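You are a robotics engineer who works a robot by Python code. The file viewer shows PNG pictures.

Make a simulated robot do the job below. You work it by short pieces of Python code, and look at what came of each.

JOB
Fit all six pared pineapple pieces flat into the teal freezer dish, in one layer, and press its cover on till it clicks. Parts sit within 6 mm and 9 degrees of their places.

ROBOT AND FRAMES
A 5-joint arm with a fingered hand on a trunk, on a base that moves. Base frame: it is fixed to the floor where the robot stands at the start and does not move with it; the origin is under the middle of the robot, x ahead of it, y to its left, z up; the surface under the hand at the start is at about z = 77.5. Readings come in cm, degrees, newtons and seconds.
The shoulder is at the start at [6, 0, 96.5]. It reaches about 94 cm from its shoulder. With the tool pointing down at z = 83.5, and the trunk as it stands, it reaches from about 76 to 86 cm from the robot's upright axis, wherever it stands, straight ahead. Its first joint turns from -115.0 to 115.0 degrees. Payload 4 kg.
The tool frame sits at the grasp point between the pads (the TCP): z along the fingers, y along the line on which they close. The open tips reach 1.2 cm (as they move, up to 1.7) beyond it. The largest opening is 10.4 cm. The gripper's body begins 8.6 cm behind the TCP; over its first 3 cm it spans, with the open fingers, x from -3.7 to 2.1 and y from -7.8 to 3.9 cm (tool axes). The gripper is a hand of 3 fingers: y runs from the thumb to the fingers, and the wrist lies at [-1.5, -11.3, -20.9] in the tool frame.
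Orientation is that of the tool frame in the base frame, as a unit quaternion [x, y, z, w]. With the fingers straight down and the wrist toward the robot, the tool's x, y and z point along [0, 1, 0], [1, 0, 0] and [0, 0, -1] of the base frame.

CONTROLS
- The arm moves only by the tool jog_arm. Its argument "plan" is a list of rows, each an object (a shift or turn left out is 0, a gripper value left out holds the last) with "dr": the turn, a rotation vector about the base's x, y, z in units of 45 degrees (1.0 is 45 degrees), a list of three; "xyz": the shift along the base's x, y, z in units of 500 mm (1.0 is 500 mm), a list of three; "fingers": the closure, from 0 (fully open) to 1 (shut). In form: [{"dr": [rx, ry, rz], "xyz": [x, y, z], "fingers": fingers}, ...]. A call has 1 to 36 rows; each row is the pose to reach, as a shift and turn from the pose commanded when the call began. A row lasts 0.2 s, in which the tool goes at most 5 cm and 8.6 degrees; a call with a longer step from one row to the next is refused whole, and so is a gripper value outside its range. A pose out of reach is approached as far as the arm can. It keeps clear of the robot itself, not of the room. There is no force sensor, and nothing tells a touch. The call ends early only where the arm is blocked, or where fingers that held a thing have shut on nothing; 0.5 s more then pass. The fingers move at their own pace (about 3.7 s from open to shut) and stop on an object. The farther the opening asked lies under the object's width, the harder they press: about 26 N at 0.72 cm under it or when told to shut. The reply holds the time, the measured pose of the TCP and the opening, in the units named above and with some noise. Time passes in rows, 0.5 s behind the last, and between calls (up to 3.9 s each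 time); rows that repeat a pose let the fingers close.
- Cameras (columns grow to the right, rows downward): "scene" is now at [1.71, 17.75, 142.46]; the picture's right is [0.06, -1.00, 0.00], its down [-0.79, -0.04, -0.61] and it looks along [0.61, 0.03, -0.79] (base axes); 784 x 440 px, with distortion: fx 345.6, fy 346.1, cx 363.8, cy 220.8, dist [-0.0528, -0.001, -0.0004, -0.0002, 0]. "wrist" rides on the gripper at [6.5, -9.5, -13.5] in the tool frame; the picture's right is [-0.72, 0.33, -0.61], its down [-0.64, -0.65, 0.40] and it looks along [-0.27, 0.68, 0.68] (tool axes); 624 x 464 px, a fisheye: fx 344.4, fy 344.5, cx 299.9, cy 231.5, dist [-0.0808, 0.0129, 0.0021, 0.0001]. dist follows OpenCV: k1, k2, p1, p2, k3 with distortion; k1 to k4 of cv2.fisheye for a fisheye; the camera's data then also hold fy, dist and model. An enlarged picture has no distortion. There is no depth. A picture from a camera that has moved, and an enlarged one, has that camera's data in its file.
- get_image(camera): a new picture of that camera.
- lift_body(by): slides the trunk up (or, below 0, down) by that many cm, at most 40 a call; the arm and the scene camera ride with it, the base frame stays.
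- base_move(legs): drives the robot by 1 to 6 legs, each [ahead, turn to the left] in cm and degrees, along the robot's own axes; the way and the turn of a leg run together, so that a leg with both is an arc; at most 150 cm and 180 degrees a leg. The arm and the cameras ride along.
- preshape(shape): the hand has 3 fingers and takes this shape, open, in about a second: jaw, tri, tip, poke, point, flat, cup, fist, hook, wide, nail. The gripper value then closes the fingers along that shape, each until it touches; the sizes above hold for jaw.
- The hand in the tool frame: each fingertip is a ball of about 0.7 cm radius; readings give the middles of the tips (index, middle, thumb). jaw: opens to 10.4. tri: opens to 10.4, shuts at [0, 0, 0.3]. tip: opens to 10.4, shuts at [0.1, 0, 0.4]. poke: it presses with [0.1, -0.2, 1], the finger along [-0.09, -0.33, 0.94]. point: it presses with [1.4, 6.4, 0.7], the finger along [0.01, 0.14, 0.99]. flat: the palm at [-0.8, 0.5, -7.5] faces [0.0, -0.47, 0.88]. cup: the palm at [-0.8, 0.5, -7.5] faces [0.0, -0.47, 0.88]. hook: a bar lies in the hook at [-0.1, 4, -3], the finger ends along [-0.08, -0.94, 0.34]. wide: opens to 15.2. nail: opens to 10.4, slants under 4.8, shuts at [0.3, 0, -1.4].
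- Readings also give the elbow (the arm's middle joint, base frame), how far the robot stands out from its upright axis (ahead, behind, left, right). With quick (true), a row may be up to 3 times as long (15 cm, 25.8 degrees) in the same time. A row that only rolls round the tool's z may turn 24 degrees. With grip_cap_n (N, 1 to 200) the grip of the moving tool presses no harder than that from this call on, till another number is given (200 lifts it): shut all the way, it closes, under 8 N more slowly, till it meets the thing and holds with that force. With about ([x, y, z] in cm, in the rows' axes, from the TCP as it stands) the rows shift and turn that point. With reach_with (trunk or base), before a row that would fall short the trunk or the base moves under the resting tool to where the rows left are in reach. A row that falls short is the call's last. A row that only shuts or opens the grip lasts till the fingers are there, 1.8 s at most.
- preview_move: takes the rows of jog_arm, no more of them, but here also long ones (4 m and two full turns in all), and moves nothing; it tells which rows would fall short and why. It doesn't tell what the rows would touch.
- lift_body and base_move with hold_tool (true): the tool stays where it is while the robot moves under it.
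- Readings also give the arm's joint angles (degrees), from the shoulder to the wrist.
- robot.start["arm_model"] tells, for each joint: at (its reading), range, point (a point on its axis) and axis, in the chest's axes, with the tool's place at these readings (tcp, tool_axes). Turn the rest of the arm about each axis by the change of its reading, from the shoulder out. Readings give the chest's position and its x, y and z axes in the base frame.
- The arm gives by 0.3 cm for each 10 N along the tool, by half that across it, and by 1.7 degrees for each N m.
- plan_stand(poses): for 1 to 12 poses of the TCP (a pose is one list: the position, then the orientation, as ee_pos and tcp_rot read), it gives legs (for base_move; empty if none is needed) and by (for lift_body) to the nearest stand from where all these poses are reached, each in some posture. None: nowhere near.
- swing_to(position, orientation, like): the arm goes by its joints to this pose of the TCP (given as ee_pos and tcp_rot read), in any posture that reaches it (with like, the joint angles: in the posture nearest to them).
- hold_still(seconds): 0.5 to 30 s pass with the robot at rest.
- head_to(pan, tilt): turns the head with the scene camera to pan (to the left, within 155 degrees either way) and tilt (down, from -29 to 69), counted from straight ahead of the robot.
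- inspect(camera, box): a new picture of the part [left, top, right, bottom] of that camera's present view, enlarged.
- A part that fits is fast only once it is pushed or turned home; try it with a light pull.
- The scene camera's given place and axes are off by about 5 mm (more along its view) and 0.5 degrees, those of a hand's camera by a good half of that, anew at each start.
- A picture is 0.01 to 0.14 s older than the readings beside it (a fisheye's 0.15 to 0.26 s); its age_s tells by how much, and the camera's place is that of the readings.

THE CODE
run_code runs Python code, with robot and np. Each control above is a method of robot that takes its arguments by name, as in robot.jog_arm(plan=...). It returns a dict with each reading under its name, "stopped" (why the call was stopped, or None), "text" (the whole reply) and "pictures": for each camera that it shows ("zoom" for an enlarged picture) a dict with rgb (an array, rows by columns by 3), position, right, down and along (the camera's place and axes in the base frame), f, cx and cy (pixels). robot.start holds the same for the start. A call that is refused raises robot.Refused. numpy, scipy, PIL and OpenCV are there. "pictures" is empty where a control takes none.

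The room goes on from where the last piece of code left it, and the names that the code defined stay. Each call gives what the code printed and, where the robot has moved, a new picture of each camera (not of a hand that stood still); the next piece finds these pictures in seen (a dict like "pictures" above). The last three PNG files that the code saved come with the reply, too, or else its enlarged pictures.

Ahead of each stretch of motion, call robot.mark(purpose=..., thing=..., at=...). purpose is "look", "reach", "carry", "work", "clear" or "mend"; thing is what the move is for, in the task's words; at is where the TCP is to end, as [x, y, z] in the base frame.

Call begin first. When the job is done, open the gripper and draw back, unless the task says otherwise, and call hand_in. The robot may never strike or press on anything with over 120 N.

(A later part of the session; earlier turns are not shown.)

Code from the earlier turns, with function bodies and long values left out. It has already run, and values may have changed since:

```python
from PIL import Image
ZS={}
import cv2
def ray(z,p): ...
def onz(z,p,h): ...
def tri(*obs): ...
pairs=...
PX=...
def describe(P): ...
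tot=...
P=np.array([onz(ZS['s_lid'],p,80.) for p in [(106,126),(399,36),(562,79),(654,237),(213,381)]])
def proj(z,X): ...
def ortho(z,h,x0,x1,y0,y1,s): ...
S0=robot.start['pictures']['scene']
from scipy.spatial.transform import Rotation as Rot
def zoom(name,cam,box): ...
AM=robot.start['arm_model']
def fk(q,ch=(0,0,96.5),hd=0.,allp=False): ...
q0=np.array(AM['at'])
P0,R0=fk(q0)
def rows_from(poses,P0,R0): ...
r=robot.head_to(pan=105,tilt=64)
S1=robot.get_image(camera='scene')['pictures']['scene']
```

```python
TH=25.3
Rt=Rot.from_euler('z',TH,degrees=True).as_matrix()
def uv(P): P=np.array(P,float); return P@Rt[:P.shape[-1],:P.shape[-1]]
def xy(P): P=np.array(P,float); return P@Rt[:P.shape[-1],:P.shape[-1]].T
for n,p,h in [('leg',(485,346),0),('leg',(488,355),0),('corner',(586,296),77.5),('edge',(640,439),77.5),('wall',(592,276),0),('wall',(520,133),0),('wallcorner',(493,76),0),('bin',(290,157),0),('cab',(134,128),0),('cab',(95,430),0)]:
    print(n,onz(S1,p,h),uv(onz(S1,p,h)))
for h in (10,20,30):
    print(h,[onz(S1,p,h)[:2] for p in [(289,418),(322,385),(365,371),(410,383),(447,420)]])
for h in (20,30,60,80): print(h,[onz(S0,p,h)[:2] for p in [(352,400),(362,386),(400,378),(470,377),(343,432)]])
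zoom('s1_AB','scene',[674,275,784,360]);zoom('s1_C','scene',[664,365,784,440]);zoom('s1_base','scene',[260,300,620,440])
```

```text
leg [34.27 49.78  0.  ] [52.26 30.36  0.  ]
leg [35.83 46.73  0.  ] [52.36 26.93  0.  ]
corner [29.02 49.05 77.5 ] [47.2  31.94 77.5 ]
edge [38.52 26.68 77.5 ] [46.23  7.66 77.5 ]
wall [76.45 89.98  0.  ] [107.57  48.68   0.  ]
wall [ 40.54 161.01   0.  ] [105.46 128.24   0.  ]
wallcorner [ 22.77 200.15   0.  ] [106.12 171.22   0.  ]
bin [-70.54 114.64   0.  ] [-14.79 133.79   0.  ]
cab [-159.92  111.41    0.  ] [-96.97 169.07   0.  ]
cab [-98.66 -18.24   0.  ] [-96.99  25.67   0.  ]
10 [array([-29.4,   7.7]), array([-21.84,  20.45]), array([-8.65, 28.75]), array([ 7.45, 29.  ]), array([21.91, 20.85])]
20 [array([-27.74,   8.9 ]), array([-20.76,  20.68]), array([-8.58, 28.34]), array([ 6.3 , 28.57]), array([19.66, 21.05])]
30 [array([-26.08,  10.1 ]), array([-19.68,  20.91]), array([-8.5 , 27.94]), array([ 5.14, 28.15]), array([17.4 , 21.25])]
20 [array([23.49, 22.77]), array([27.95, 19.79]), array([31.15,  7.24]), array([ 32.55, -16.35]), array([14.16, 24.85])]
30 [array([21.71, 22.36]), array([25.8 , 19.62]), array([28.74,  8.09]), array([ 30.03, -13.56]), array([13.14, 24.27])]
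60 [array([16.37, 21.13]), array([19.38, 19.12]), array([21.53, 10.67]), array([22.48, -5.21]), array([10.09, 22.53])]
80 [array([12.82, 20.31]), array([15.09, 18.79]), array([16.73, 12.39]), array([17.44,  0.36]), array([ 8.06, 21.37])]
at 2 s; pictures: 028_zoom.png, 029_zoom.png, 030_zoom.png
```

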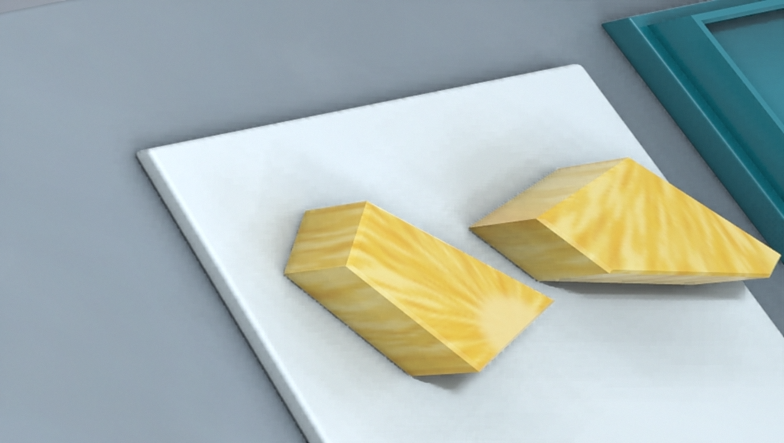

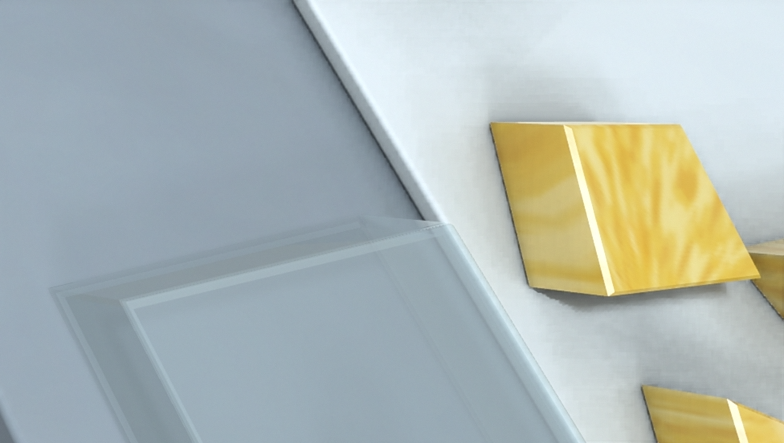

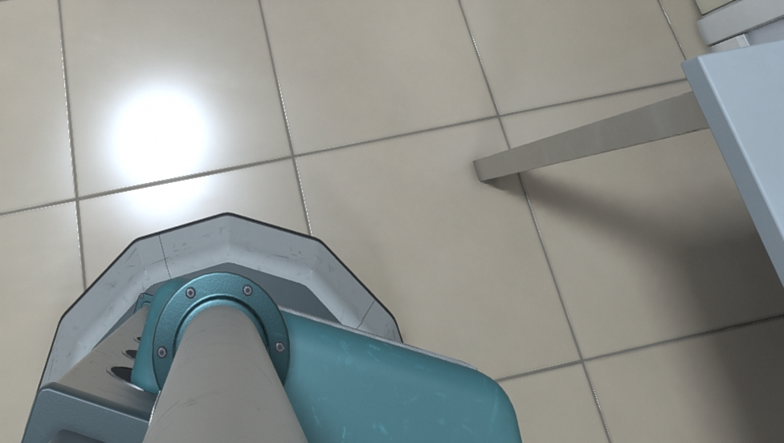

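```python
from scipy.optimize import least_squares
from scipy.ndimage import map_coordinates, gaussian_filter
np.set_printoptions(precision=3,suppress=True,linewidth=160)
def Rz(d): return Rot.from_euler('z',d,degrees=True).as_matrix()
def centroid(P):
    Q=np.roll(P,-1,0);c=P[:,0]*Q[:,1]-P[:,1]*Q[:,0];return ((P+Q)*c[:,None]).sum(0)/(3*c.sum())
def normals(P):
    e=np.roll(P,-1,0)-P;e=e/np.linalg.norm(e,axis=1)[:,None];return np.stack([-e[:,1],e[:,0]],1)  # clockwise polygons
def offset(P,d):
    n=normals(P);m=np.roll(n,1,0);return P+d*(n+m)/(1+(n*m).sum(1))[:,None]
G={'scene':np.zeros(6),'wrist':np.zeros(6),'zt':np.array([77.5]),'zb':np.array([0.8]),'H':np.array([2.5]),'ch':np.array([0.1])}
NAMES='ABCDEF'
for k,(n,ps) in PX.items():
    P=np.array([onz(ZS[n],p,80.75)[:2] for p in ps]);c=centroid(P);G['shape'+k]=(P-c).ravel();G['pose'+k+'0']=np.array([*c,0.])
# dish: inner depth(u), inner width(v), cut u, cut v, wall, rim h, floor h, ledge w, ledge h, chamfer
G['shapeX']=np.array([11.,15.1,3.9,4.7,0.4,2.8,0.8,0.5,0.9,0.15]);G['poseX0']=np.array([79.8,57.8,25.1])
# lid: depth, width, cut u, cut v, height, knob u, knob v, knob r, knob h
G['shapeL']=np.array([12.7,16.8,4.3,4.9,2.6,0,0,1.3,2.]);G['poseL0']=np.array([53.8,24.6,25.7])
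def cam(z,g=None):
    g=g or G;e=g[z['cam']];R=np.stack([z['right'],z['down'],z['along']],1)
    R2=R@Rot.from_rotvec(e[3:],degrees=True).as_matrix();p=z['position']+R@e[:3]
    d=g.get('view'+z.get('view',''))
    if d is not None: p=p+d[:3];R2=Rot.from_rotvec(d[3:],degrees=True).as_matrix()@R2
    o=dict(z);o.update(position=p,right=R2[:,0],down=R2[:,1],along=R2[:,2]);return o
def penta(s): a,b=s[0]/2,s[1]/2; return np.array([[a,b],[a,-b+s[3]],[a-s[2],-b],[-a,-b],[-a,b]])
def ring(P,h): return np.c_[P,np.full(len(P),h)]
def rings(k,g=None):
    g=g or G;s=g['shape'+k]
    if k=='X':
        P=penta(s)
        return {'out':ring(offset(P,s[4]),s[5]),'in':ring(P,s[5]-s[9]),'floor':ring(P,s[6]),'ledge':ring(offset(P,s[4]+s[7]),s[8]),'bot':ring(offset(P,s[4]+s[7]),0)}
    if k=='L':
        P=penta(s);a=-np.arange(12)*np.pi/6;C=s[5:7]+s[7]*np.c_[np.cos(a),np.sin(a)]
        return {'top':ring(P,s[4]),'bot':ring(P,0),'knob':ring(s[None,5:7],s[4]+s[8])}
    P=s.reshape(-1,2);H=g['H'][0];c=g['ch'][0]
    return {'top':ring(offset(P,-c),H),'sh':ring(P,H-c),'bot':ring(P,0)}
def placeT(obj,g=None,z=None):
    g=g or G;p=g['pose'+obj];k=obj[0]
    if obj[1]=='h':   # held: pose in the tool frame
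        Pt,Rt_=z['tool'];return Rt_@Rot.from_rotvec(p[3:],degrees=True).as_matrix()@HOLD0[obj],Pt+Rt_@p[:3]
    if len(p)==6: return Rot.from_euler('xyz',p[3:],degrees=True).as_matrix(),p[:3]
    h=g['zt'][0]+(0 if k in 'XL' else g['shapeX'][6] if obj[1]=='d' else g['zb'][0])
    return Rz(p[2]),np.array([p[0],p[1],h])
def world(obj,g=None,z=None):
    R,t=placeT(obj,g,z);return {a:b@R.T+t for a,b in rings(obj[0],g).items()}
for n in ZS: ZS[n]['view']='s1' if n.startswith('s1') else n[0]+'0'
PTS=[] # (pic,obj,ring,idx,px)
for k,(n,ps) in PX.items():
    for i,p in enumerate(ps): PTS.append((n,k+'0','sh',i,p))
for k,(a,p,b,q) in pairs.items():
    if k[0] in NAMES:
        i=int(k[1])-1
        if k[-1]=='b': PTS+= [(a,k[0]+'0','bot',i,p),(b,k[0]+'0','bot',i,q)]
        else: PTS.append((b,k[0]+'0','sh',i,q))
    else:
        m={'dish':('X0','out'),'base':('X0','bot' if k[-1]=='b' else 'ledge'),'floo':('X0','floor'),'lid1':('L0','top'),'lid2':('L0','top'),'lid3':('L0','top'),'lid5':('L0','top'),'knob':('L0','knob')}.get(k[:4])
        if m:
            i=[int(c)-1 for c in k if c.isdigit()] or [0]
            PTS+=[(a,*m,i[0],p),(b,*m,i[0],q)]
PTS+=[('s_lid','L0','top',3,(654,237)),('s_lid','L0','bot',4,(220,427)),('s_lid','L0','bot',3,(652,286)),('s_CD','E0','bot',3,(440,150)),('s_CD','E0','bot',2,(531,164)),('s_CD','F0','bot',3,(597,367))]
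PTS+=[('s1_AB',o,rg,i,p) for o,rg,i,p in [('A0','sh',0,(627,157)),('A0','sh',1,(780,254)),('A0','sh',2,(770,278)),('A0','sh',3,(611,275)),('A0','sh',4,(535,219)),('A0','bot',4,(469,228)),('B0','sh',0,(366,201)),('B0','sh',1,(553,301)),('B0','sh',2,(479,373)),('B0','sh',3,(346,266)),('B0','bot',3,(284,274)),('B0','bot',0,(306,210)),('X0','bot',4,(603,23))]]
PTS+=[('s1_C',o,rg,i,p) for o,rg,i,p in [('C0','sh',0,(681,124)),('C0','sh',1,(760,278)),('C0','sh',2,(607,296)),('C0','sh',3,(563,124)),('C0','bot',3,(490,123)),('C0','bot',2,(529,287)),('L0','bot',4,(50,290)),('L0','top',4,(122,300)),('L0','top',0,(450,223))]]
EDG=[] # (pic,obj,(ring,i),(ring,j),points)
PRI={'scene':(np.zeros(6),np.array([.4,.4,.7,.4,.4,.4])),'wrist':(np.zeros(6),np.array([.25,.25,.4,.25,.25,.25])),'zt':(np.array([77.5]),np.array([.4])),'ch':(np.array([.1]),np.array([.02])),
 'shapeX':(G['shapeX'].copy(),np.array([1,1,1,1,.1,.5,.3,.3,.3,.05])),'shapeL':(G['shapeL'].copy(),np.array([1,1,1,1,.5,1,1,.1,.5]))}
def resid(g,pts,edg,detail=False):
    C={};W={};out=[]
    def get(n,o):
        if n not in C: C[n]=cam(ZS[n],g)
        key=(o,n if o[1]=='h' else None)
        if key not in W: W[key]=world(o,g,ZS[n])
        return C[n],W[key]
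    for n,o,rg,i,p in pts:
        c,w=get(n,o);out.append((proj(c,w[rg][i])[0]-p)/2.)
    for n,o,a,b,Q in edg:
        c,w=get(n,o);A,B=proj(c,np.array([w[a[0]][a[1]],w[b[0]][b[1]]]));d=(B-A)/np.linalg.norm(B-A)
        out.append(((Q-A)@[-d[1],d[0]])/0.8)
    return out if detail else np.concatenate(out)
def solve(keys,pts=None,edg=None,verbose=True):
    pts=PTS if pts is None else pts;edg=EDG if edg is None else edg
    sz=np.cumsum([0]+[len(G[k]) for k in keys])
    def un(x):
        g=dict(G);g.update({k:x[sz[i]:sz[i+1]] for i,k in enumerate(keys)});return g
    def f(x):
        g=un(x);r=resid(g,pts,edg);r=np.sign(r)*np.sqrt(4*np.log1p(r*r/4))  if robust[0] else r
        return np.concatenate([r]+[(g[k]-PRI[k][0])/PRI[k][1] for k in keys if k in PRI])
    x=np.concatenate([G[k] for k in keys]);robust=[False]
    s=least_squares(f,x,method='lm',max_nfev=8*(len(x)+1));robust[0]=True
    s=least_squares(f,s.x,method='lm',max_nfev=10*(len(x)+1));G.update(un(s.x))
    sd=np.sqrt(np.diag(np.linalg.pinv(s.jac.T@s.jac)))
    if verbose:
        print('rms',np.sqrt(np.mean(s.fun**2)),len(s.fun))
        for i,k in enumerate(keys):
            if not(k.startswith('shape') and k[5] in NAMES): print(k,G[k],'+-',sd[sz[i]:sz[i+1]])
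solve(list(G))
```

```text
rms 0.4119810327532504 263
scene [-0.114  0.302  0.194 -0.337  0.282  0.029] +- [0.096 0.193 0.227 0.106 0.102 0.149]
wrist [ 0.14  -0.02  -0.398  0.123 -0.045 -0.038] +- [0.197 0.2   0.26  0.16  0.189 0.145]
zt [77.205] +- [0.303]
zb [0.829] +- [0.082]
H [2.459] +- [0.037]
ch [0.1] +- [0.02]
poseA0 [66.033 52.172 -1.759] +- [ 22957.998  25734.064 104758.69 ]
poseB0 [57.537 47.764  3.263] +- [18663.174 24005.652 19499.781]
poseC0 [62.261 37.186  5.27 ] +- [21348.747 34010.761 41239.93 ]
poseD0 [71.479 35.922 -0.77 ] +- [35587.9   11507.931 20316.668]
poseE0 [77.051 30.428  2.309] +- [1113.169 7703.697 2613.649]
poseF0 [65.735 28.515  2.256] +- [34111.014 13141.216 60588.577]
shapeX [10.979 15.028  3.973  4.556  0.449  2.454  1.006  0.448  0.932  0.15 ] +- [0.186 0.165 0.135 0.094 0.07  0.076 0.13  0.037 0.089 0.05 ]
poseX0 [79.161 57.286 25.244] +- [0.475 0.319 0.269]
shapeL [12.719 16.754  4.476  4.988  2.923 -0.096  0.054  1.3    1.965] +- [0.086 0.103 0.083 0.088 0.076 0.069 0.077 0.1   0.142]
poseL0 [52.745 24.181 25.413] +- [0.292 0.162 0.238]
at 2 s; pictures: none, as the robot has not moved
```

```python
def recentre(k):
    P=world(k+'0')['sh'][:,:2];c=centroid(P);G['shape'+k]=(P-c).ravel();G['pose'+k+'0']=np.array([*c,0.])
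for k in NAMES: recentre(k)
def vis_edges(obj,z):
    c=cam(z);w=world(obj,None,z);k=obj[0];R,t=placeT(obj,None,z);r=rings(k);o=R.T@(c['position']-t)
    E=[]
    def facing(rg): 
        P=r[rg][:,:2];v=o-ring((P+np.roll(P,-1,0))/2,r[rg][0,2]);v/=np.linalg.norm(v,axis=1)[:,None];return (normals(P)*v[:,:2]).sum(1),v[:,2]
    if k in NAMES:
        f,vz=facing('sh');n=len(f)
        for i in range(n):
            j=(i+1)%n
            if f[i]>0.04: E.append((('bot',i),('bot',j),'y'))
            elif f[i]<-0.03:
                rg='sh' if f[i]+vz[i]>0 else 'top';E.append(((rg,i),(rg,j),'y'))
            if f[i]>0.03 and f[j]<-0.03: E.append((('bot',j),('sh',j),'y'))
            if f[i]<-0.03 and f[j]>0.03: E.append((('sh',j),('bot',j),'y'))
    elif k=='X':
        f,_=facing('out')
        for i in range(5):
            j=(i+1)%5
            E.append((('out',i),('out',j),'g'))
            if f[i]>0.05: E+=[(('bot',i),('bot',j),'g'),(('ledge',i),('ledge',j),'g')]
            if f[i]<-0.08: E+=[(('floor',i),('floor',j),'g'),(('in',i),('in',j),'g')]
    else:
        f,_=facing('top')
        for i in range(5):
            j=(i+1)%5;rg='bot' if f[i]>0 else 'top';E.append(((rg,i),(rg,j),'g'))
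    return E,c,w
def overlay(n,objs,fn,s=1.6,dots=True):
    z=ZS[n];im=cv2.resize(z['rgb'],None,fx=s,fy=s,interpolation=cv2.INTER_CUBIC);c=cam(z)
    T=lambda p:np.round(((np.array(p)+.5)*s-.5)*16).astype(np.int32)
    for o in objs:
        for a,b in world(o,None,z).items():
            if a=='top' and o[0] in NAMES: continue
            cv2.polylines(im,[T(proj(c,b))],True,(255,0,0) if a in('sh','out','top','in') else (0,0,255),1,cv2.LINE_AA,4)
    if dots:
        for e in EDG:
            if e[0]==n:
                for p in e[4]: cv2.circle(im,tuple(int(v) for v in T(p)),32,(0,160,0),-1,cv2.LINE_AA,4)
    Image.fromarray(im).save(fn)
def find_edges(n,obj,rng=5,skip=(),step=16,only=None):
    global EDG
    z=ZS[n];EDG=[e for e in EDG if not(e[0]==n and e[1]==obj)]
    im=z['rgb'].astype(float);h,wd=im.shape[:2]
    E,c,w=vis_edges(obj,z);cnt=0
    for a,b,kind in E:
        if a in skip or (only and a[0] not in only): continue
        A,B=proj(c,np.array([w[a[0]][a[1]],w[b[0]][b[1]]]));L=np.linalg.norm(B-A)
        if L<18: continue
        d=(B-A)/L;nn=np.array([d[1],-d[0]]);m=int(np.clip(L/step,2,10));Q=[]
        ts=np.arange(-rng-4,rng+4.01,.25)
        for t in (np.arange(m)+.5)/m:
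            p=A+d*(5+t*(L-10))
            if not(rng+6<p[0]<wd-rng-7 and rng+6<p[1]<h-rng-7): continue
            S=p+ts[:,None,None]*nn+np.arange(-4,4.1)[None,:,None]*d
            v=np.stack([map_coordinates(im[...,ch],[S[...,1],S[...,0]],order=1).mean(1) for ch in range(3)],1)
            v=gaussian_filter(v,(3,0));gr=np.gradient(v,axis=0)*4
            if kind=='y':
                yl=(v[:,0]-v[:,2])
                if yl[:8].mean()<12 or yl[-8:].mean()>8: continue
                gy=-(gr[:,0]-gr[:,2]);i0=np.argmax(gy);sc=gy
            else: sc=np.linalg.norm(gr,axis=1)
            i=np.argmax(sc[14:-14])+14
            if i<16 or i>len(ts)-17 or sc[i]<2.5: continue
            lo=i-6;hi=i+7;ww=np.maximum(sc[lo:hi]-sc[i]*.5,0);Q.append(p+nn*(ww@ts[lo:hi])/ww.sum())
        if len(Q)>=2: EDG.append((n,obj,a,b,np.array(Q)));cnt+=len(Q)
    return cnt
V0={'s_AB':'AB','s_CD':'CDEF','s_dish':'X','s_lid':'L','w_dish':'X','w_dishL':'X','w_dishR':'X','w_A':'A','w_B':'B','w_C':'C','w_D':'D','s1_AB':'AB','s1_C':'CL','w_lid':'L'}
for it in range(2):
    for n,ks in V0.items():
        for k in ks: find_edges(n,k+'0',rng=4 if it==0 else 3)
    solve([k for k in G if not(k.startswith('pose') and k[4] in NAMES)],verbose=it==1)
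for k in NAMES: recentre(k);print(k,uv(G['pose'+k+'0'][:2]));describe(G['shape'+k].reshape(-1,2))
overlay('s_CD',['C0','D0','E0','F0'],'a.png');overlay('w_dish',['X0'],'b.png',2);overlay('s_dish',['X0'],'c.png',2)
```

```text
rms 0.5399918958967358 1160
scene [-0.141  0.347  0.235 -0.337  0.256 -0.05 ] +- [0.039 0.149 0.205 0.033 0.083 0.132]
wrist [ 0.042 -0.138 -0.487  0.054 -0.039 -0.155] +- [0.182 0.188 0.255 0.09  0.088 0.117]
zt [77.163] +- [0.301]
zb [0.915] +- [0.021]
H [2.476] +- [0.023]
ch [0.102] +- [0.019]
shapeX [10.935 15.044  3.956  4.466  0.434  2.598  1.176  0.394  1.095  0.078] +- [0.064 0.077 0.027 0.029 0.009 0.026 0.028 0.022 0.01  0.014]
poseX0 [78.871 57.338 25.465] +- [0.426 0.287 0.165]
shapeL [12.694 16.493  4.492  4.985  3.175 -0.076  0.059  1.3    1.807] +- [0.064 0.082 0.035 0.04  0.031 0.059 0.07  0.1   0.131]
poseL0 [52.624 24.223 25.41 ] +- [0.274 0.144 0.172]
A [81.157 18.967]
  len [5.223 1.222 6.001 2.609 5.406] ang [110.082  85.417 137.664 131.652  75.186] dir [ -29.369 -123.952 -166.289  145.363   40.549] area 23.2 mean [ 0.319 -0.19 ]
B [71.724 18.566]
  len [6.412 4.849 4.846 3.113] ang [ 95.171  65.304  99.064 100.461] dir [ -19.416 -134.112  144.952   65.413] area 21.5 mean [-0.208  0.018]
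C [71.464  7.03 ]
  len [4.694 5.654 5.43  4.218] ang [ 90.639  95.094  69.814 104.453] dir [ -74.61  -159.516   90.298   14.751] area 24.3 mean [0.024 0.126]
D [79.247  2.069]
  len [4.897 5.319 5.906 6.93 ] ang [ 82.393 107.992  89.859  79.756] dir [ -73.402 -145.41   124.449   24.205] area 32.5 mean [ 0.145 -0.059]
E [81.973 -5.314]
  len [4.88  4.061 3.889 5.502] ang [ 71.854  97.527 100.489  90.13 ] dir [-117.592  159.935   80.424   -9.446] area 20.5 mean [-0.112 -0.078]
F [70.818 -2.17 ]
  len [4.865 4.45  6.104 6.147] ang [ 81.138 114.442  84.91   79.51 ] dir [  -7.425  -72.983 -168.073   91.437] area 28.3 mean [0.141 0.122]
at 2 s; pictures: a.png, b.png, c.png
```

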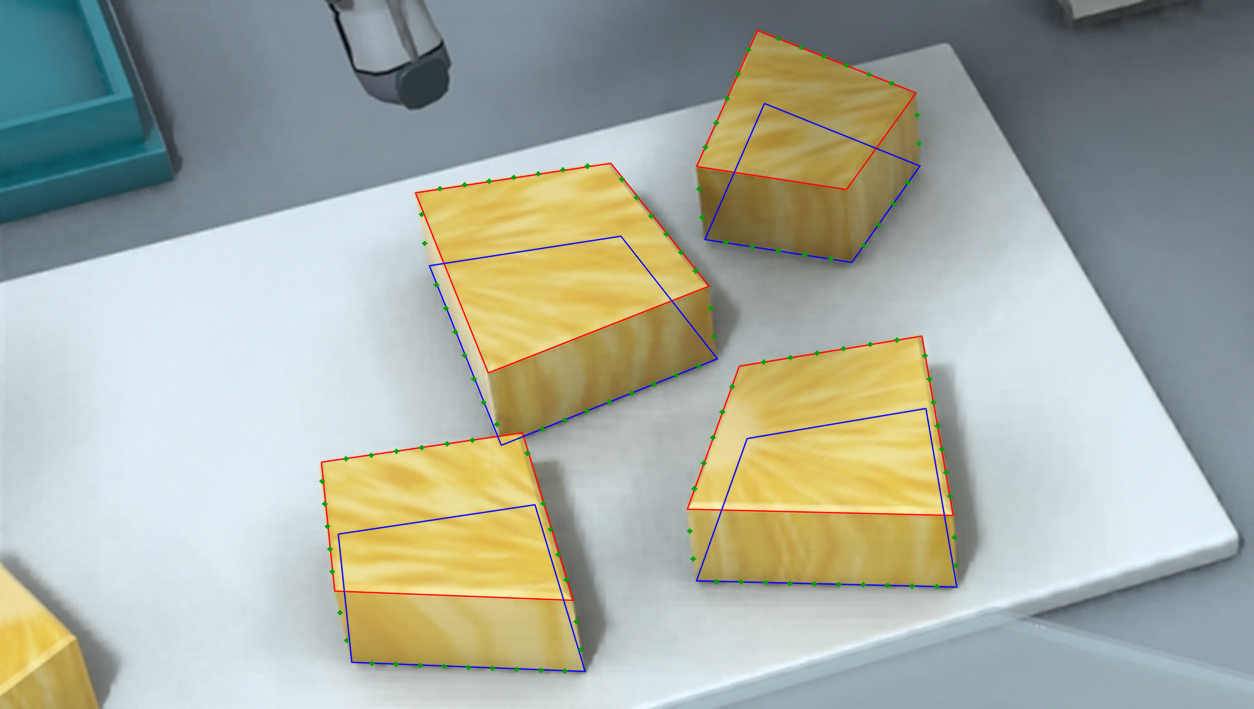

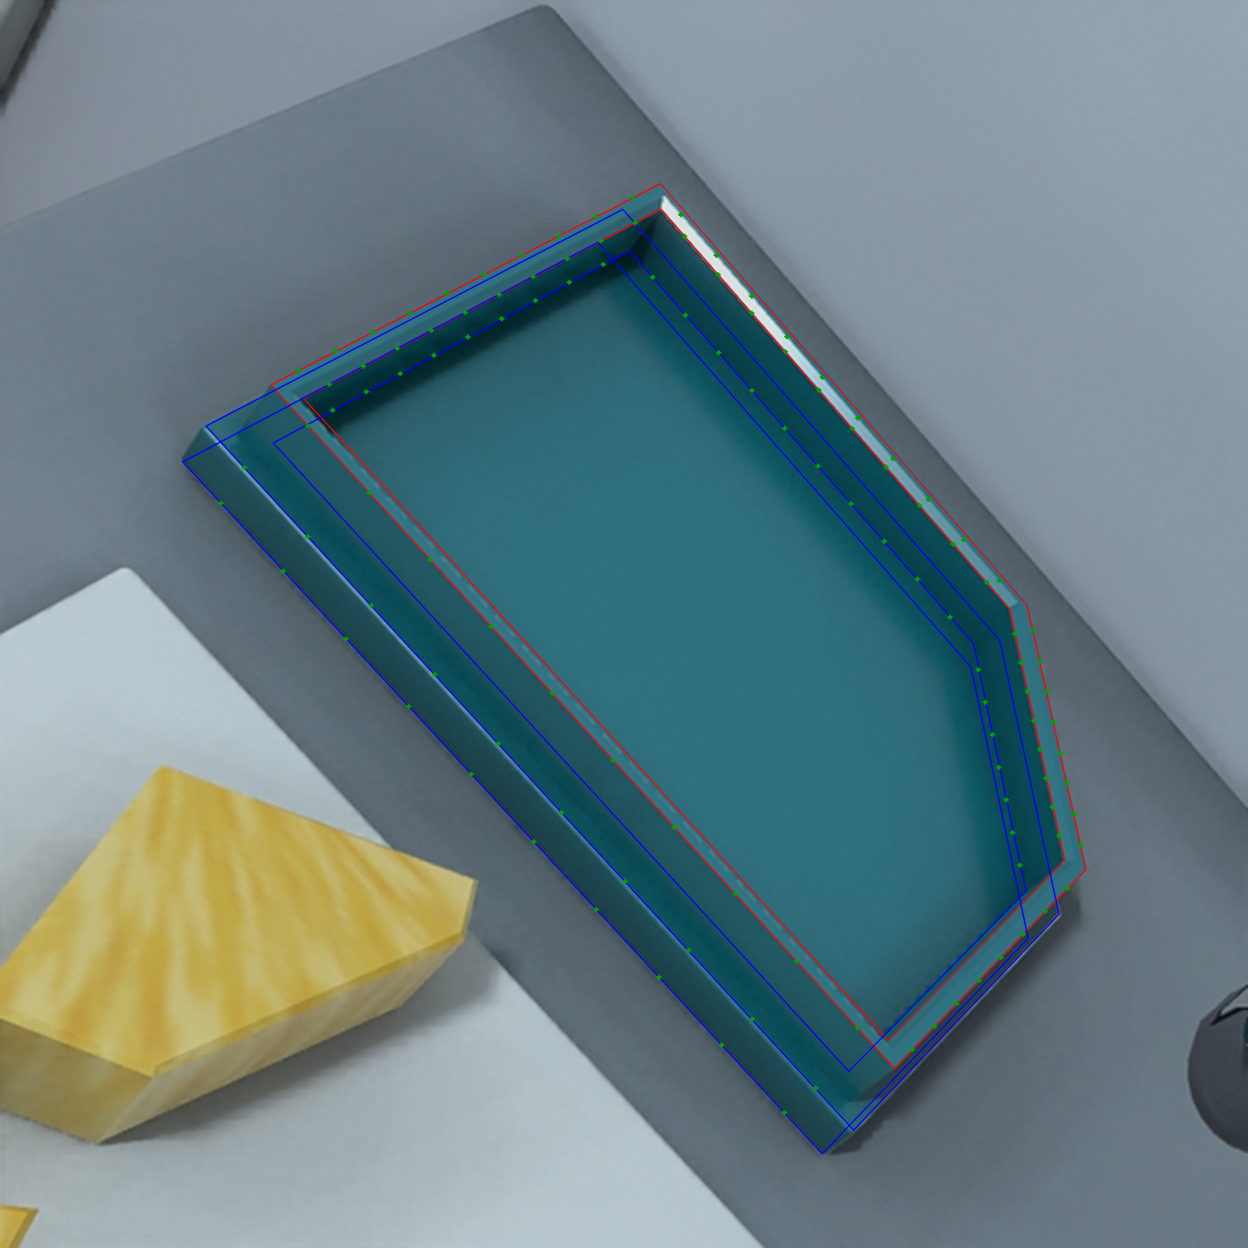

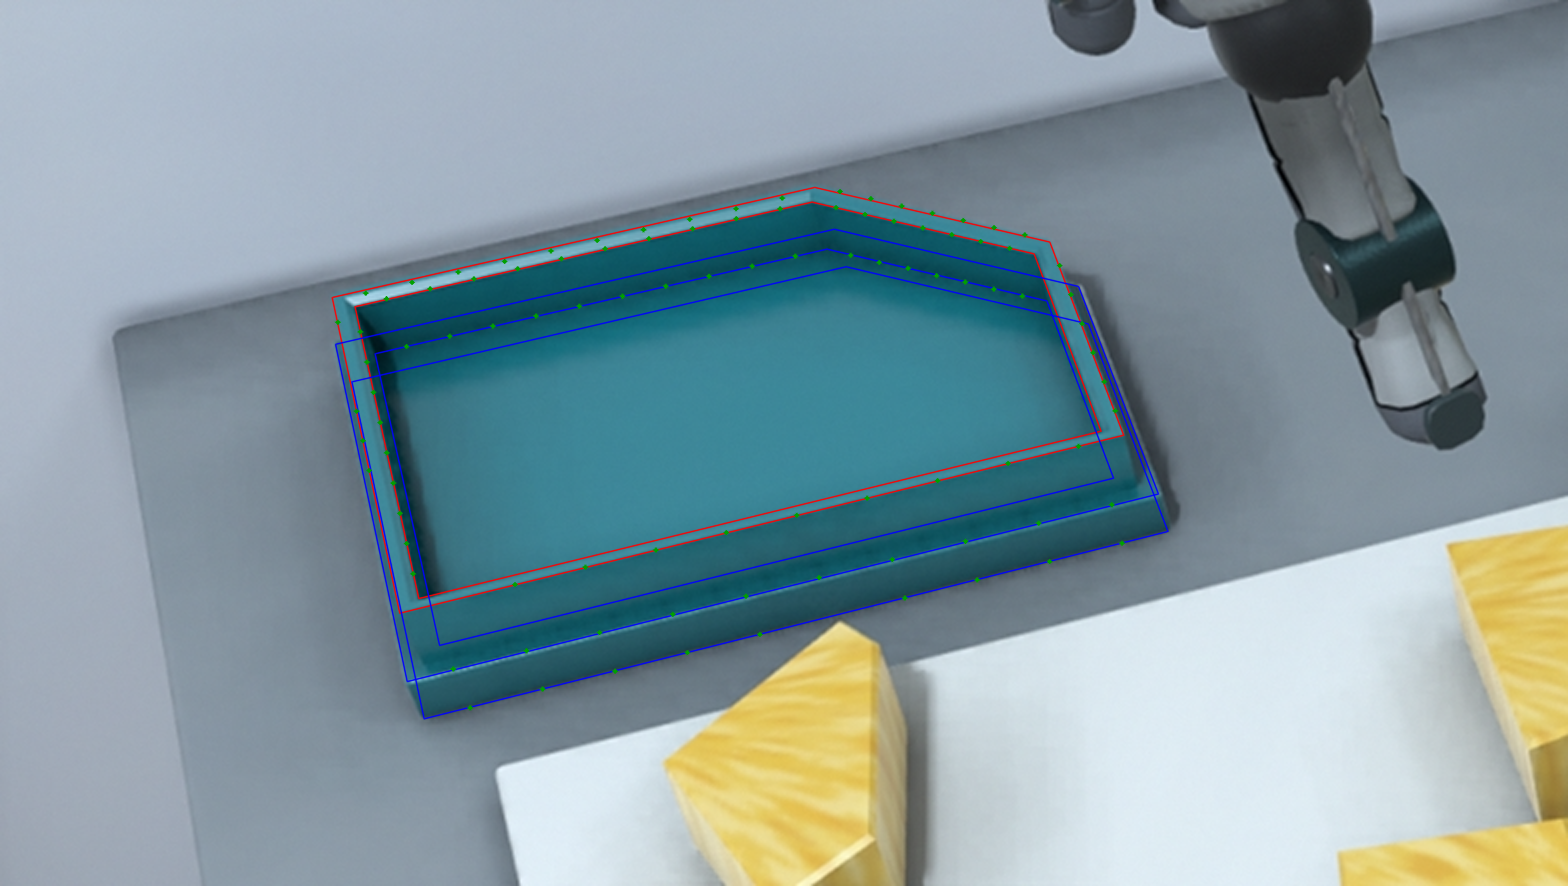

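```python
def shp(k): return G['shape'+k].reshape(-1,2)
def poly(k,p): return shp(k)@Rz(p[2])[:2,:2].T+p[:2]
# dish walls: 0 back,1 cut,2 right,3 front,4 left
WALLS={'A':[(1,0),(2,1),(3,2)],'B':[(3,0)],'C':[(3,2),(0,3)],'D':[(1,4),(2,0)],'E':[(2,3),(3,4)],'F':[(2,3)]}
ADJ=[('A',0,'B',0),('A',4,'C',2),('B',1,'F',0),('B',2,'D',3),('C',1,'F',1),('D',0,'E',0),('E',1,'F',3)]
def gaps(L,only=None):
    D=penta(G['shapeX']);nD=normals(D);out={}
    for k in L:
        if only and k!=only: continue
        P=poly(k,L[k])
        for e,w in WALLS[k]: out[k+'w%d'%w]=(D[w]-P[[e,(e+1)%len(P)]])@nD[w]
    for a,i,b,j in ADJ:
        if a in L and b in L and (not only or only in(a,b)):
            P=poly(a,L[a]);Q=poly(b,L[b]);out[a+b]=(Q[[j,(j+1)%len(Q)]]-P[i])@normals(P)[i]
    return out
LAY={'A':np.array([1.9,-4.5,35.]),'B':np.array([2.5,0,-155.5]),'C':np.array([-3,-5,165.]),'D':np.array([2.5,5,145.5]),'E':np.array([-3,5.3,9.5]),'F':np.array([-2.9,.3,-102.])}
def layout():
    def f(x):
        L={k:x[3*i:3*i+3] for i,k in enumerate(NAMES)}
        return np.concatenate([v-(x[-1]/2 if 'w' in n else x[-1]) for n,v in gaps(L).items()])
    s=least_squares(f,np.r_[np.concatenate([LAY[k] for k in NAMES]),.1])
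    for i,k in enumerate(NAMES): LAY[k]=s.x[3*i:3*i+3]
    print('gap',s.x[-1]);print(LAY);print(gaps(LAY))
layout()
def draw_layout(L,fn,tips=()):
    im=np.full((750,1000,3),255,np.uint8);T=lambda P:np.round(np.c_[500-P[:,1]*60,375-P[:,0]*60]*16).astype(np.int32)
    cv2.polylines(im,[T(penta(G['shapeX']))],True,(0,128,128),1,cv2.LINE_AA,4)
    for k,p in L.items():
        n=PX[k][0];c=cam(ZS[n]);src=proj(c,world(k+'0')['sh'][:4]).astype(np.float32);dst=(T(poly(k,p))[:4]/16).astype(np.float32)
        w=cv2.warpPerspective(ZS[n]['rgb'],cv2.getPerspectiveTransform(src,dst),(1000,750));m=np.zeros((750,1000),np.uint8);cv2.fillPoly(m,[T(poly(k,p))],1,8,4);im[m>0]=w[m>0]
        cv2.putText(im,k,tuple(int(v) for v in T(p[None,:2])[0]//16),0,1,(0,0,0),2)
    for t in tips: cv2.circle(im,tuple(int(v) for v in T(np.array([t]))[0]//16),42,(255,0,0),1)
    Image.fromarray(im).save(fn)
draw_layout(LAY,'lay.png')
wrap=lambda a:(a+180)%360-180
for k in NAMES:
    s=uv(G['poseX0'][:2]+Rz(G['poseX0'][2])[:2,:2]@LAY[k][:2]);n=normals(poly(k,LAY[k]))
    print(k,uv(G['pose'+k+'0'][:2]),'->',s,'turn',wrap(LAY[k][2]+G['poseX0'][2]),'normals',np.degrees(np.arctan2(n[:,1],n[:,0])))
for d in (35,45,55,65,75,80):
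    h=np.radians(34.3);P=np.array([6+d*np.cos(h),d*np.sin(h),80.2])
    print(d,robot.preview_move(plan=rows_from([(P0+(P-P0)*t,R0) for t in np.linspace(0,1,11)[1:]],P0,R0))['text'].split('\n')[0])
o,d=ray(S0,(62,75));o=uv(o);d=uv(d);print('handle',o+d*(107-o[0])/d[0])
for n,p,h in [('green base',(420,197),78),('card',(358,131),77.3),('card',(392,124),77.3),('cardback',(338,98),77.3),('plate',(392,181),78)]: print(n,uv(onz(S0,p,h)))
o,d=ray(S0,(425,167));o=uv(o);d=uv(d);print('stick',o+d*(uv(onz(S0,(420,197),78))[0]-o[0])/d[0])
o,d=ray(S0,(468,2));o=uv(o);d=uv(d);print('cardtop',o+d*(97-o[0])/d[0])
```

```text
gap 0.08680863573924284
{'A': array([ 1.927, -4.416, 34.848]), 'B': array([   2.458,   -0.11 , -155.175]), 'C': array([ -2.92 ,  -4.856, 164.972]), 'D': array([  2.488,   4.685, 145.526]), 'E': array([-2.971,  5.434,  9.601]), 'F': array([  -2.905,    0.403, -101.807])}
{'Aw0': array([0.032, 0.013]), 'Aw1': array([0.062, 0.053]), 'Aw2': array([0.047, 0.038]), 'Bw0': array([0.031, 0.018]), 'Cw2': array([0.055, 0.075]), 'Cw3': array([0.045, 0.015]), 'Dw4': array([0.07, 0.06]), 'Dw0': array([0.029, 0.032]), 'Ew3': array([0.026, 0.024]), 'Ew4': array([0.059, 0.044]), 'Fw3': array([0.04 , 0.027]), 'AB': array([0.094, 0.102]), 'AC': array([0.068, 0.081]), 'BF': array([0.074, 0.069]), 'BD': array([0.101, 0.106]), 'CF': array([0.096, 0.115]), 'DE': array([0.065, 0.075]), 'EF': array([0.105, 0.095])}
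A [81.157 18.967] -> [97.749 13.722] turn 60.31327000177535 normals [ 95.479   0.896 -41.441 -89.788 165.398]
B [71.724 18.566] -> [98.268 18.03 ] turn -129.70975238427718 normals [-84.591 160.713  79.777   0.238]
C [71.464  7.03 ] -> [92.903 13.268] turn -169.56267859640263 normals [-179.638   95.456  -14.73   -90.277]
D [79.247  2.069] -> [98.284 22.825] turn 170.99094311582655 normals [ 162.124   90.116   -0.025 -100.269]
E [81.973 -5.314] -> [92.823 23.558] turn 35.06582180161669 normals [ -17.992 -100.464 -179.975   90.155]
F [70.818 -2.17 ] -> [92.903 18.527] turn -76.34179421867245 normals [ -19.232  -84.79  -179.88    79.63 ]
35 would fall short: row 10 (row 10: joint 3 at its end (1 is at the shoulder); short by 3.5 cm and 1.0 degrees; no clear posture reaches the last pose from here; it does with the tool turned by [-17.0, 25.0, 0.0] degrees about the base axes; with reach_with the robot looks for a place from which the rows are in reach)
45 every row is in reach
55 every row is in reach
65 every row is in reach
75 every row is in reach
80 every row is in reach
handle [107.     54.17  101.933]
green base [ 57.385 -19.461  78.   ]
card [ 88.545 -15.041  77.3  ]
card [ 87.837 -25.993  77.3  ]
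cardback [107.465 -15.319  77.3  ]
plate [ 65.069 -15.311  78.   ]
stick [ 57.385 -19.272  88.254]
cardtop [ 97.    -52.036 105.601]
at 2 s; pictures: scene, wrist, lay.png
```

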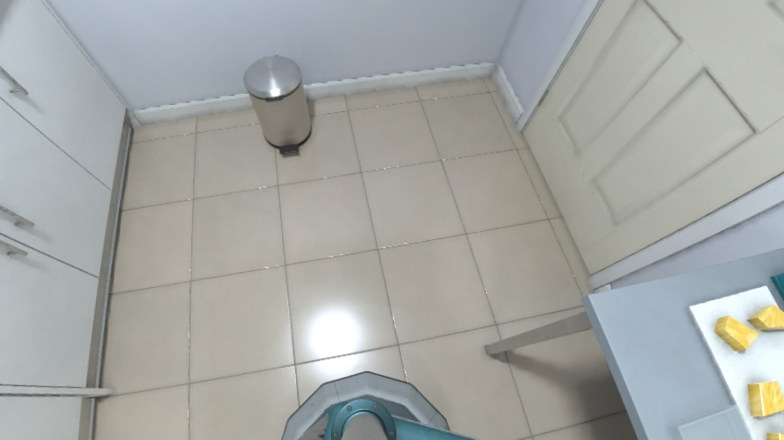

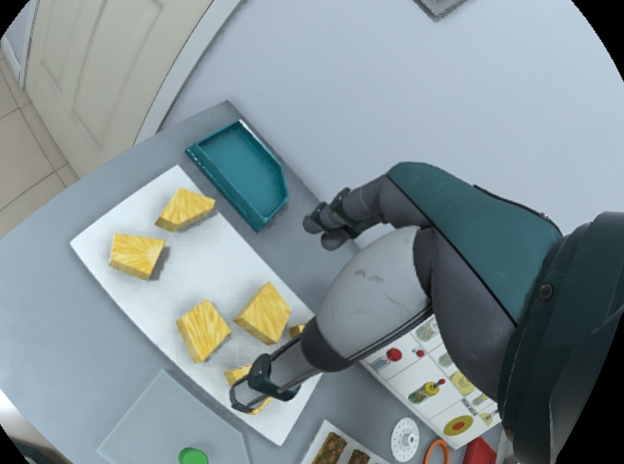

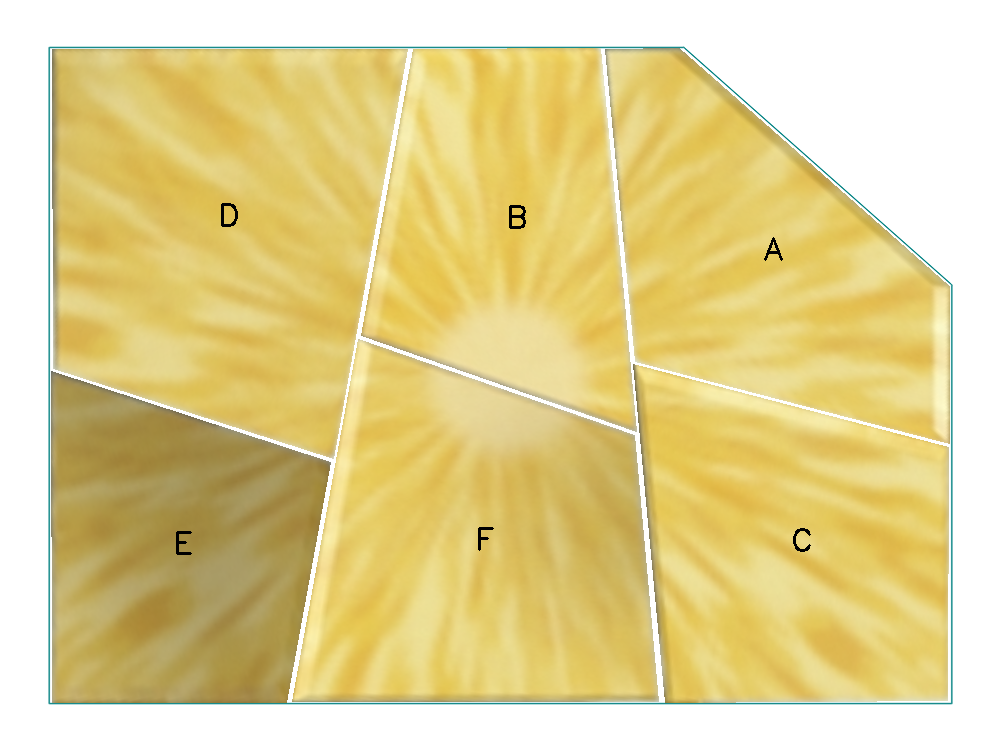

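```python
ST={};LOG=[]
def upd(r,show=True):
    ST.update({k:v for k,v in r.items() if k not in('pictures','text')});LOG.append(dict(ST))
    if show: print('stopped:',r['stopped'],'| ee',ST['ee_pos'],'uv',uv(ST['ee_pos']),'rot',ST['tcp_rot'],'w',ST['width'],'\n q',ST['joint angles'],'tips',ST['fingertips'],'\n chest',ST['chest position'],'base',ST['robot x, y, heading'],'t',ST['clock'])
    ex=[l for l in r['text'].split('\n') if l.split(':')[0] not in robot.start]
    if ex and show: print(ex)
    return r
upd(robot.start,False)
def chest(): a=ST['chest axes'][0];return np.array(ST['chest position']),np.degrees(np.arctan2(a[1],a[0]))
def basepose(): c,h=chest();return np.array([*uv(c[:2]),h-TH])
def arc(b,d,t,n=1):
    s=np.linspace(0,1,n+1)[1:];a=np.radians(t*s);L=d*s*np.sinc(a/2/np.pi);m=np.radians(b[2])+a/2
    return np.c_[b[0]+L*np.cos(m),b[1]+L*np.sin(m),b[2]+t*s]
def drive(b,legs,n=20):
    out=[np.array([b])]
    for d,t in legs: out.append(arc(out[-1][-1],d,t,n))
    return np.concatenate(out)
def dvec(a): return np.stack([np.cos(np.radians(a)),np.sin(np.radians(a))],-1)
def ang(v): v=np.array(v);return np.degrees(np.arctan2(v[...,1],v[...,0]))
def shoulder(b): return b[...,:2]+6*dvec(b[...,2])
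def boxd(p,lo,hi): return np.linalg.norm(np.maximum(0,np.maximum(np.array(lo)-p,p-np.array(hi))),axis=-1)
def clear(path): return boxd(path[:,:2],[52.3,26.9],[55.8,30.4]),boxd(path[:,:2],[46.5,-200],[107,31.8]),106-path[:,0]
def aim(b,T): v=np.array(T[:2])-shoulder(b);return ang(v),np.linalg.norm(v),wrap(b[2]-ang(v))
def ik_s(P,s,q7,ch,hd):
    v=Rz(-hd)@(P-ch)-[6,0,0];x0=[-ang(v),55,65]
    r=least_squares(lambda x:fk([x[0],x[1],0,x[2],0,s-x[1]-x[2],q7],ch,hd)[0]-P,x0,bounds=([-180,-18,2],[180,155,147]));x=r.x
    if np.linalg.norm(r.fun)>.02: print('IK short',np.linalg.norm(r.fun))
    return np.array([x[0],x[1],0,x[2],0,s-x[1]-x[2],q7])
def s_q7(up_t,flip=False):
    best=None
    for g in ((160,-160) if flip else (0,)):
        r=least_squares(lambda x:fk([0,50,0,50,0,x[0]-100,x[1]])[1]@up_t-[0,0,1],[217 if flip else 143,g])
        if best is None or abs(r.x[1])<abs(best[1]): best=r.x
    return best
def toolR(yaw,phi):
    # closing axis level along table heading yaw, hand leaning phi about it
    return Rz(yaw+TH)@Rot.from_euler('x',phi,degrees=True).as_matrix()@np.array([[0,1,0],[1,0,0],[0,0,-1.]])
def hoff(phi): return np.degrees(np.arctan2(.7986*np.sin(np.radians(phi)),.602))
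def phi_for(off): return np.degrees(np.arcsin(np.tan(np.radians(off))*.602/.7986))
def slot(k,X='X0',p=None): p=LAY[k] if p is None else p;x=G['pose'+X];return np.array([*(x[:2]+Rz(x[2])[:2,:2]@p[:2]),wrap(x[2]+p[2])])
b1=drive(basepose(),[[15,-9]])[-1];print(b1,aim(b1,uv(G['poseF0'][:2])))
from scipy.optimize import minimize
def plan_base(b,T,head,dmax,dmin=45,n=1,x0=None,q1r=(-95,-25),legc=35.,cost=None):
    def P(x): return drive(b,x.reshape(-1,2))
    def ineq(x):
        p=P(x);l,t,w=clear(p[1:]);h,d,q1=aim(p[-1],T)
        return np.r_[l-legc,t-27,w-36,dmax-d,d-dmin,q1-q1r[0],q1r[1]-q1]
    r=minimize(lambda x:(np.sqrt(x[::2]**2+(.45*x[1::2])**2+1).sum()+(cost(P(x)[-1]) if cost else 0))/10,np.array(x0,float).ravel(),method='SLSQP',constraints=[{'type':'ineq','fun':ineq},{'type':'eq','fun':lambda x:aim(P(x)[-1],T)[0]-head}],options={'maxiter':500})
    p=P(r.x);print(r.success,'legs',r.x,'end',p[-1],'aim',np.array(aim(p[-1],T)),'clear',np.array([c.min() for c in clear(p)]))
    return r.x.reshape(-1,2),p[-1]
hp=aim(b1,uv(G['poseF0'][:2]))[0]
l,b2=plan_base(b1,uv(slot('F')[:2]),hp+slot('F')[2],76,x0=[[-12,-50],[-105,-70]],legc=37)
hA=aim(b2,uv(G['poseA0'][:2]));print(hA)
l,b3=plan_base(b2,uv(slot('A')[:2]),hA[0]+slot('A')[2],79,x0=[[60,60]],legc=33,q1r=(-100,-25))
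print(s_q7(toolR(0,14)[2]),hoff(14))
robot.mark(purpose='reach',thing='pineapple piece for the front middle of the dish',at=[*G['poseF0'][:2].round(1).tolist(),80.0])
upd(robot.base_move(legs=[[15,-9]]));print(basepose(),aim(basepose(),uv(G['poseF0'][:2])))
```

```text
[ 12.994  -7.42  -34.3  ] (np.float64(9.272566870113424), np.float64(53.567673496494955), np.float64(-43.572566870113405))
True legs [ -18.897  -63.097 -107.354  -63.491] end [  70.      88.03  -160.889] aim [-67.069  73.334 -93.82 ] clear [37.    31.337 36.   ]
(np.float64(-75.92205489619037), np.float64(69.17656086365926), np.float64(-84.96667388258344))
False legs [65.275 49.576] end [  24.419   44.168 -111.313] aim [-18.22   79.497 -93.093] clear [31.095 25.309 36.   ]
[140.798  22.485] 17.792904849324326
stopped: None | ee [76.79, 26.01, 101.94] uv [ 80.54   -9.302 101.94 ] rot [0.534, 0.845, -0.001, 0.0] w 10.39 
 q [-34.3, 20.8, 0.0, 81.6, 0.0, 40.6, -0.1] tips [[0.57, 5.78, 0.29], [-1.12, 5.89, 0.45], [0.07, -5.87, 0.21]] 
 chest [15.23, -1.09, 96.41] base [15.08, -1.08, -8.9] t 4.0
[ 13.303  -7.494 -34.211] (np.float64(9.397345850693714), np.float64(53.267550363633305), np.float64(-43.60861011159062))
at 4 s; pictures: scene, wrist
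```

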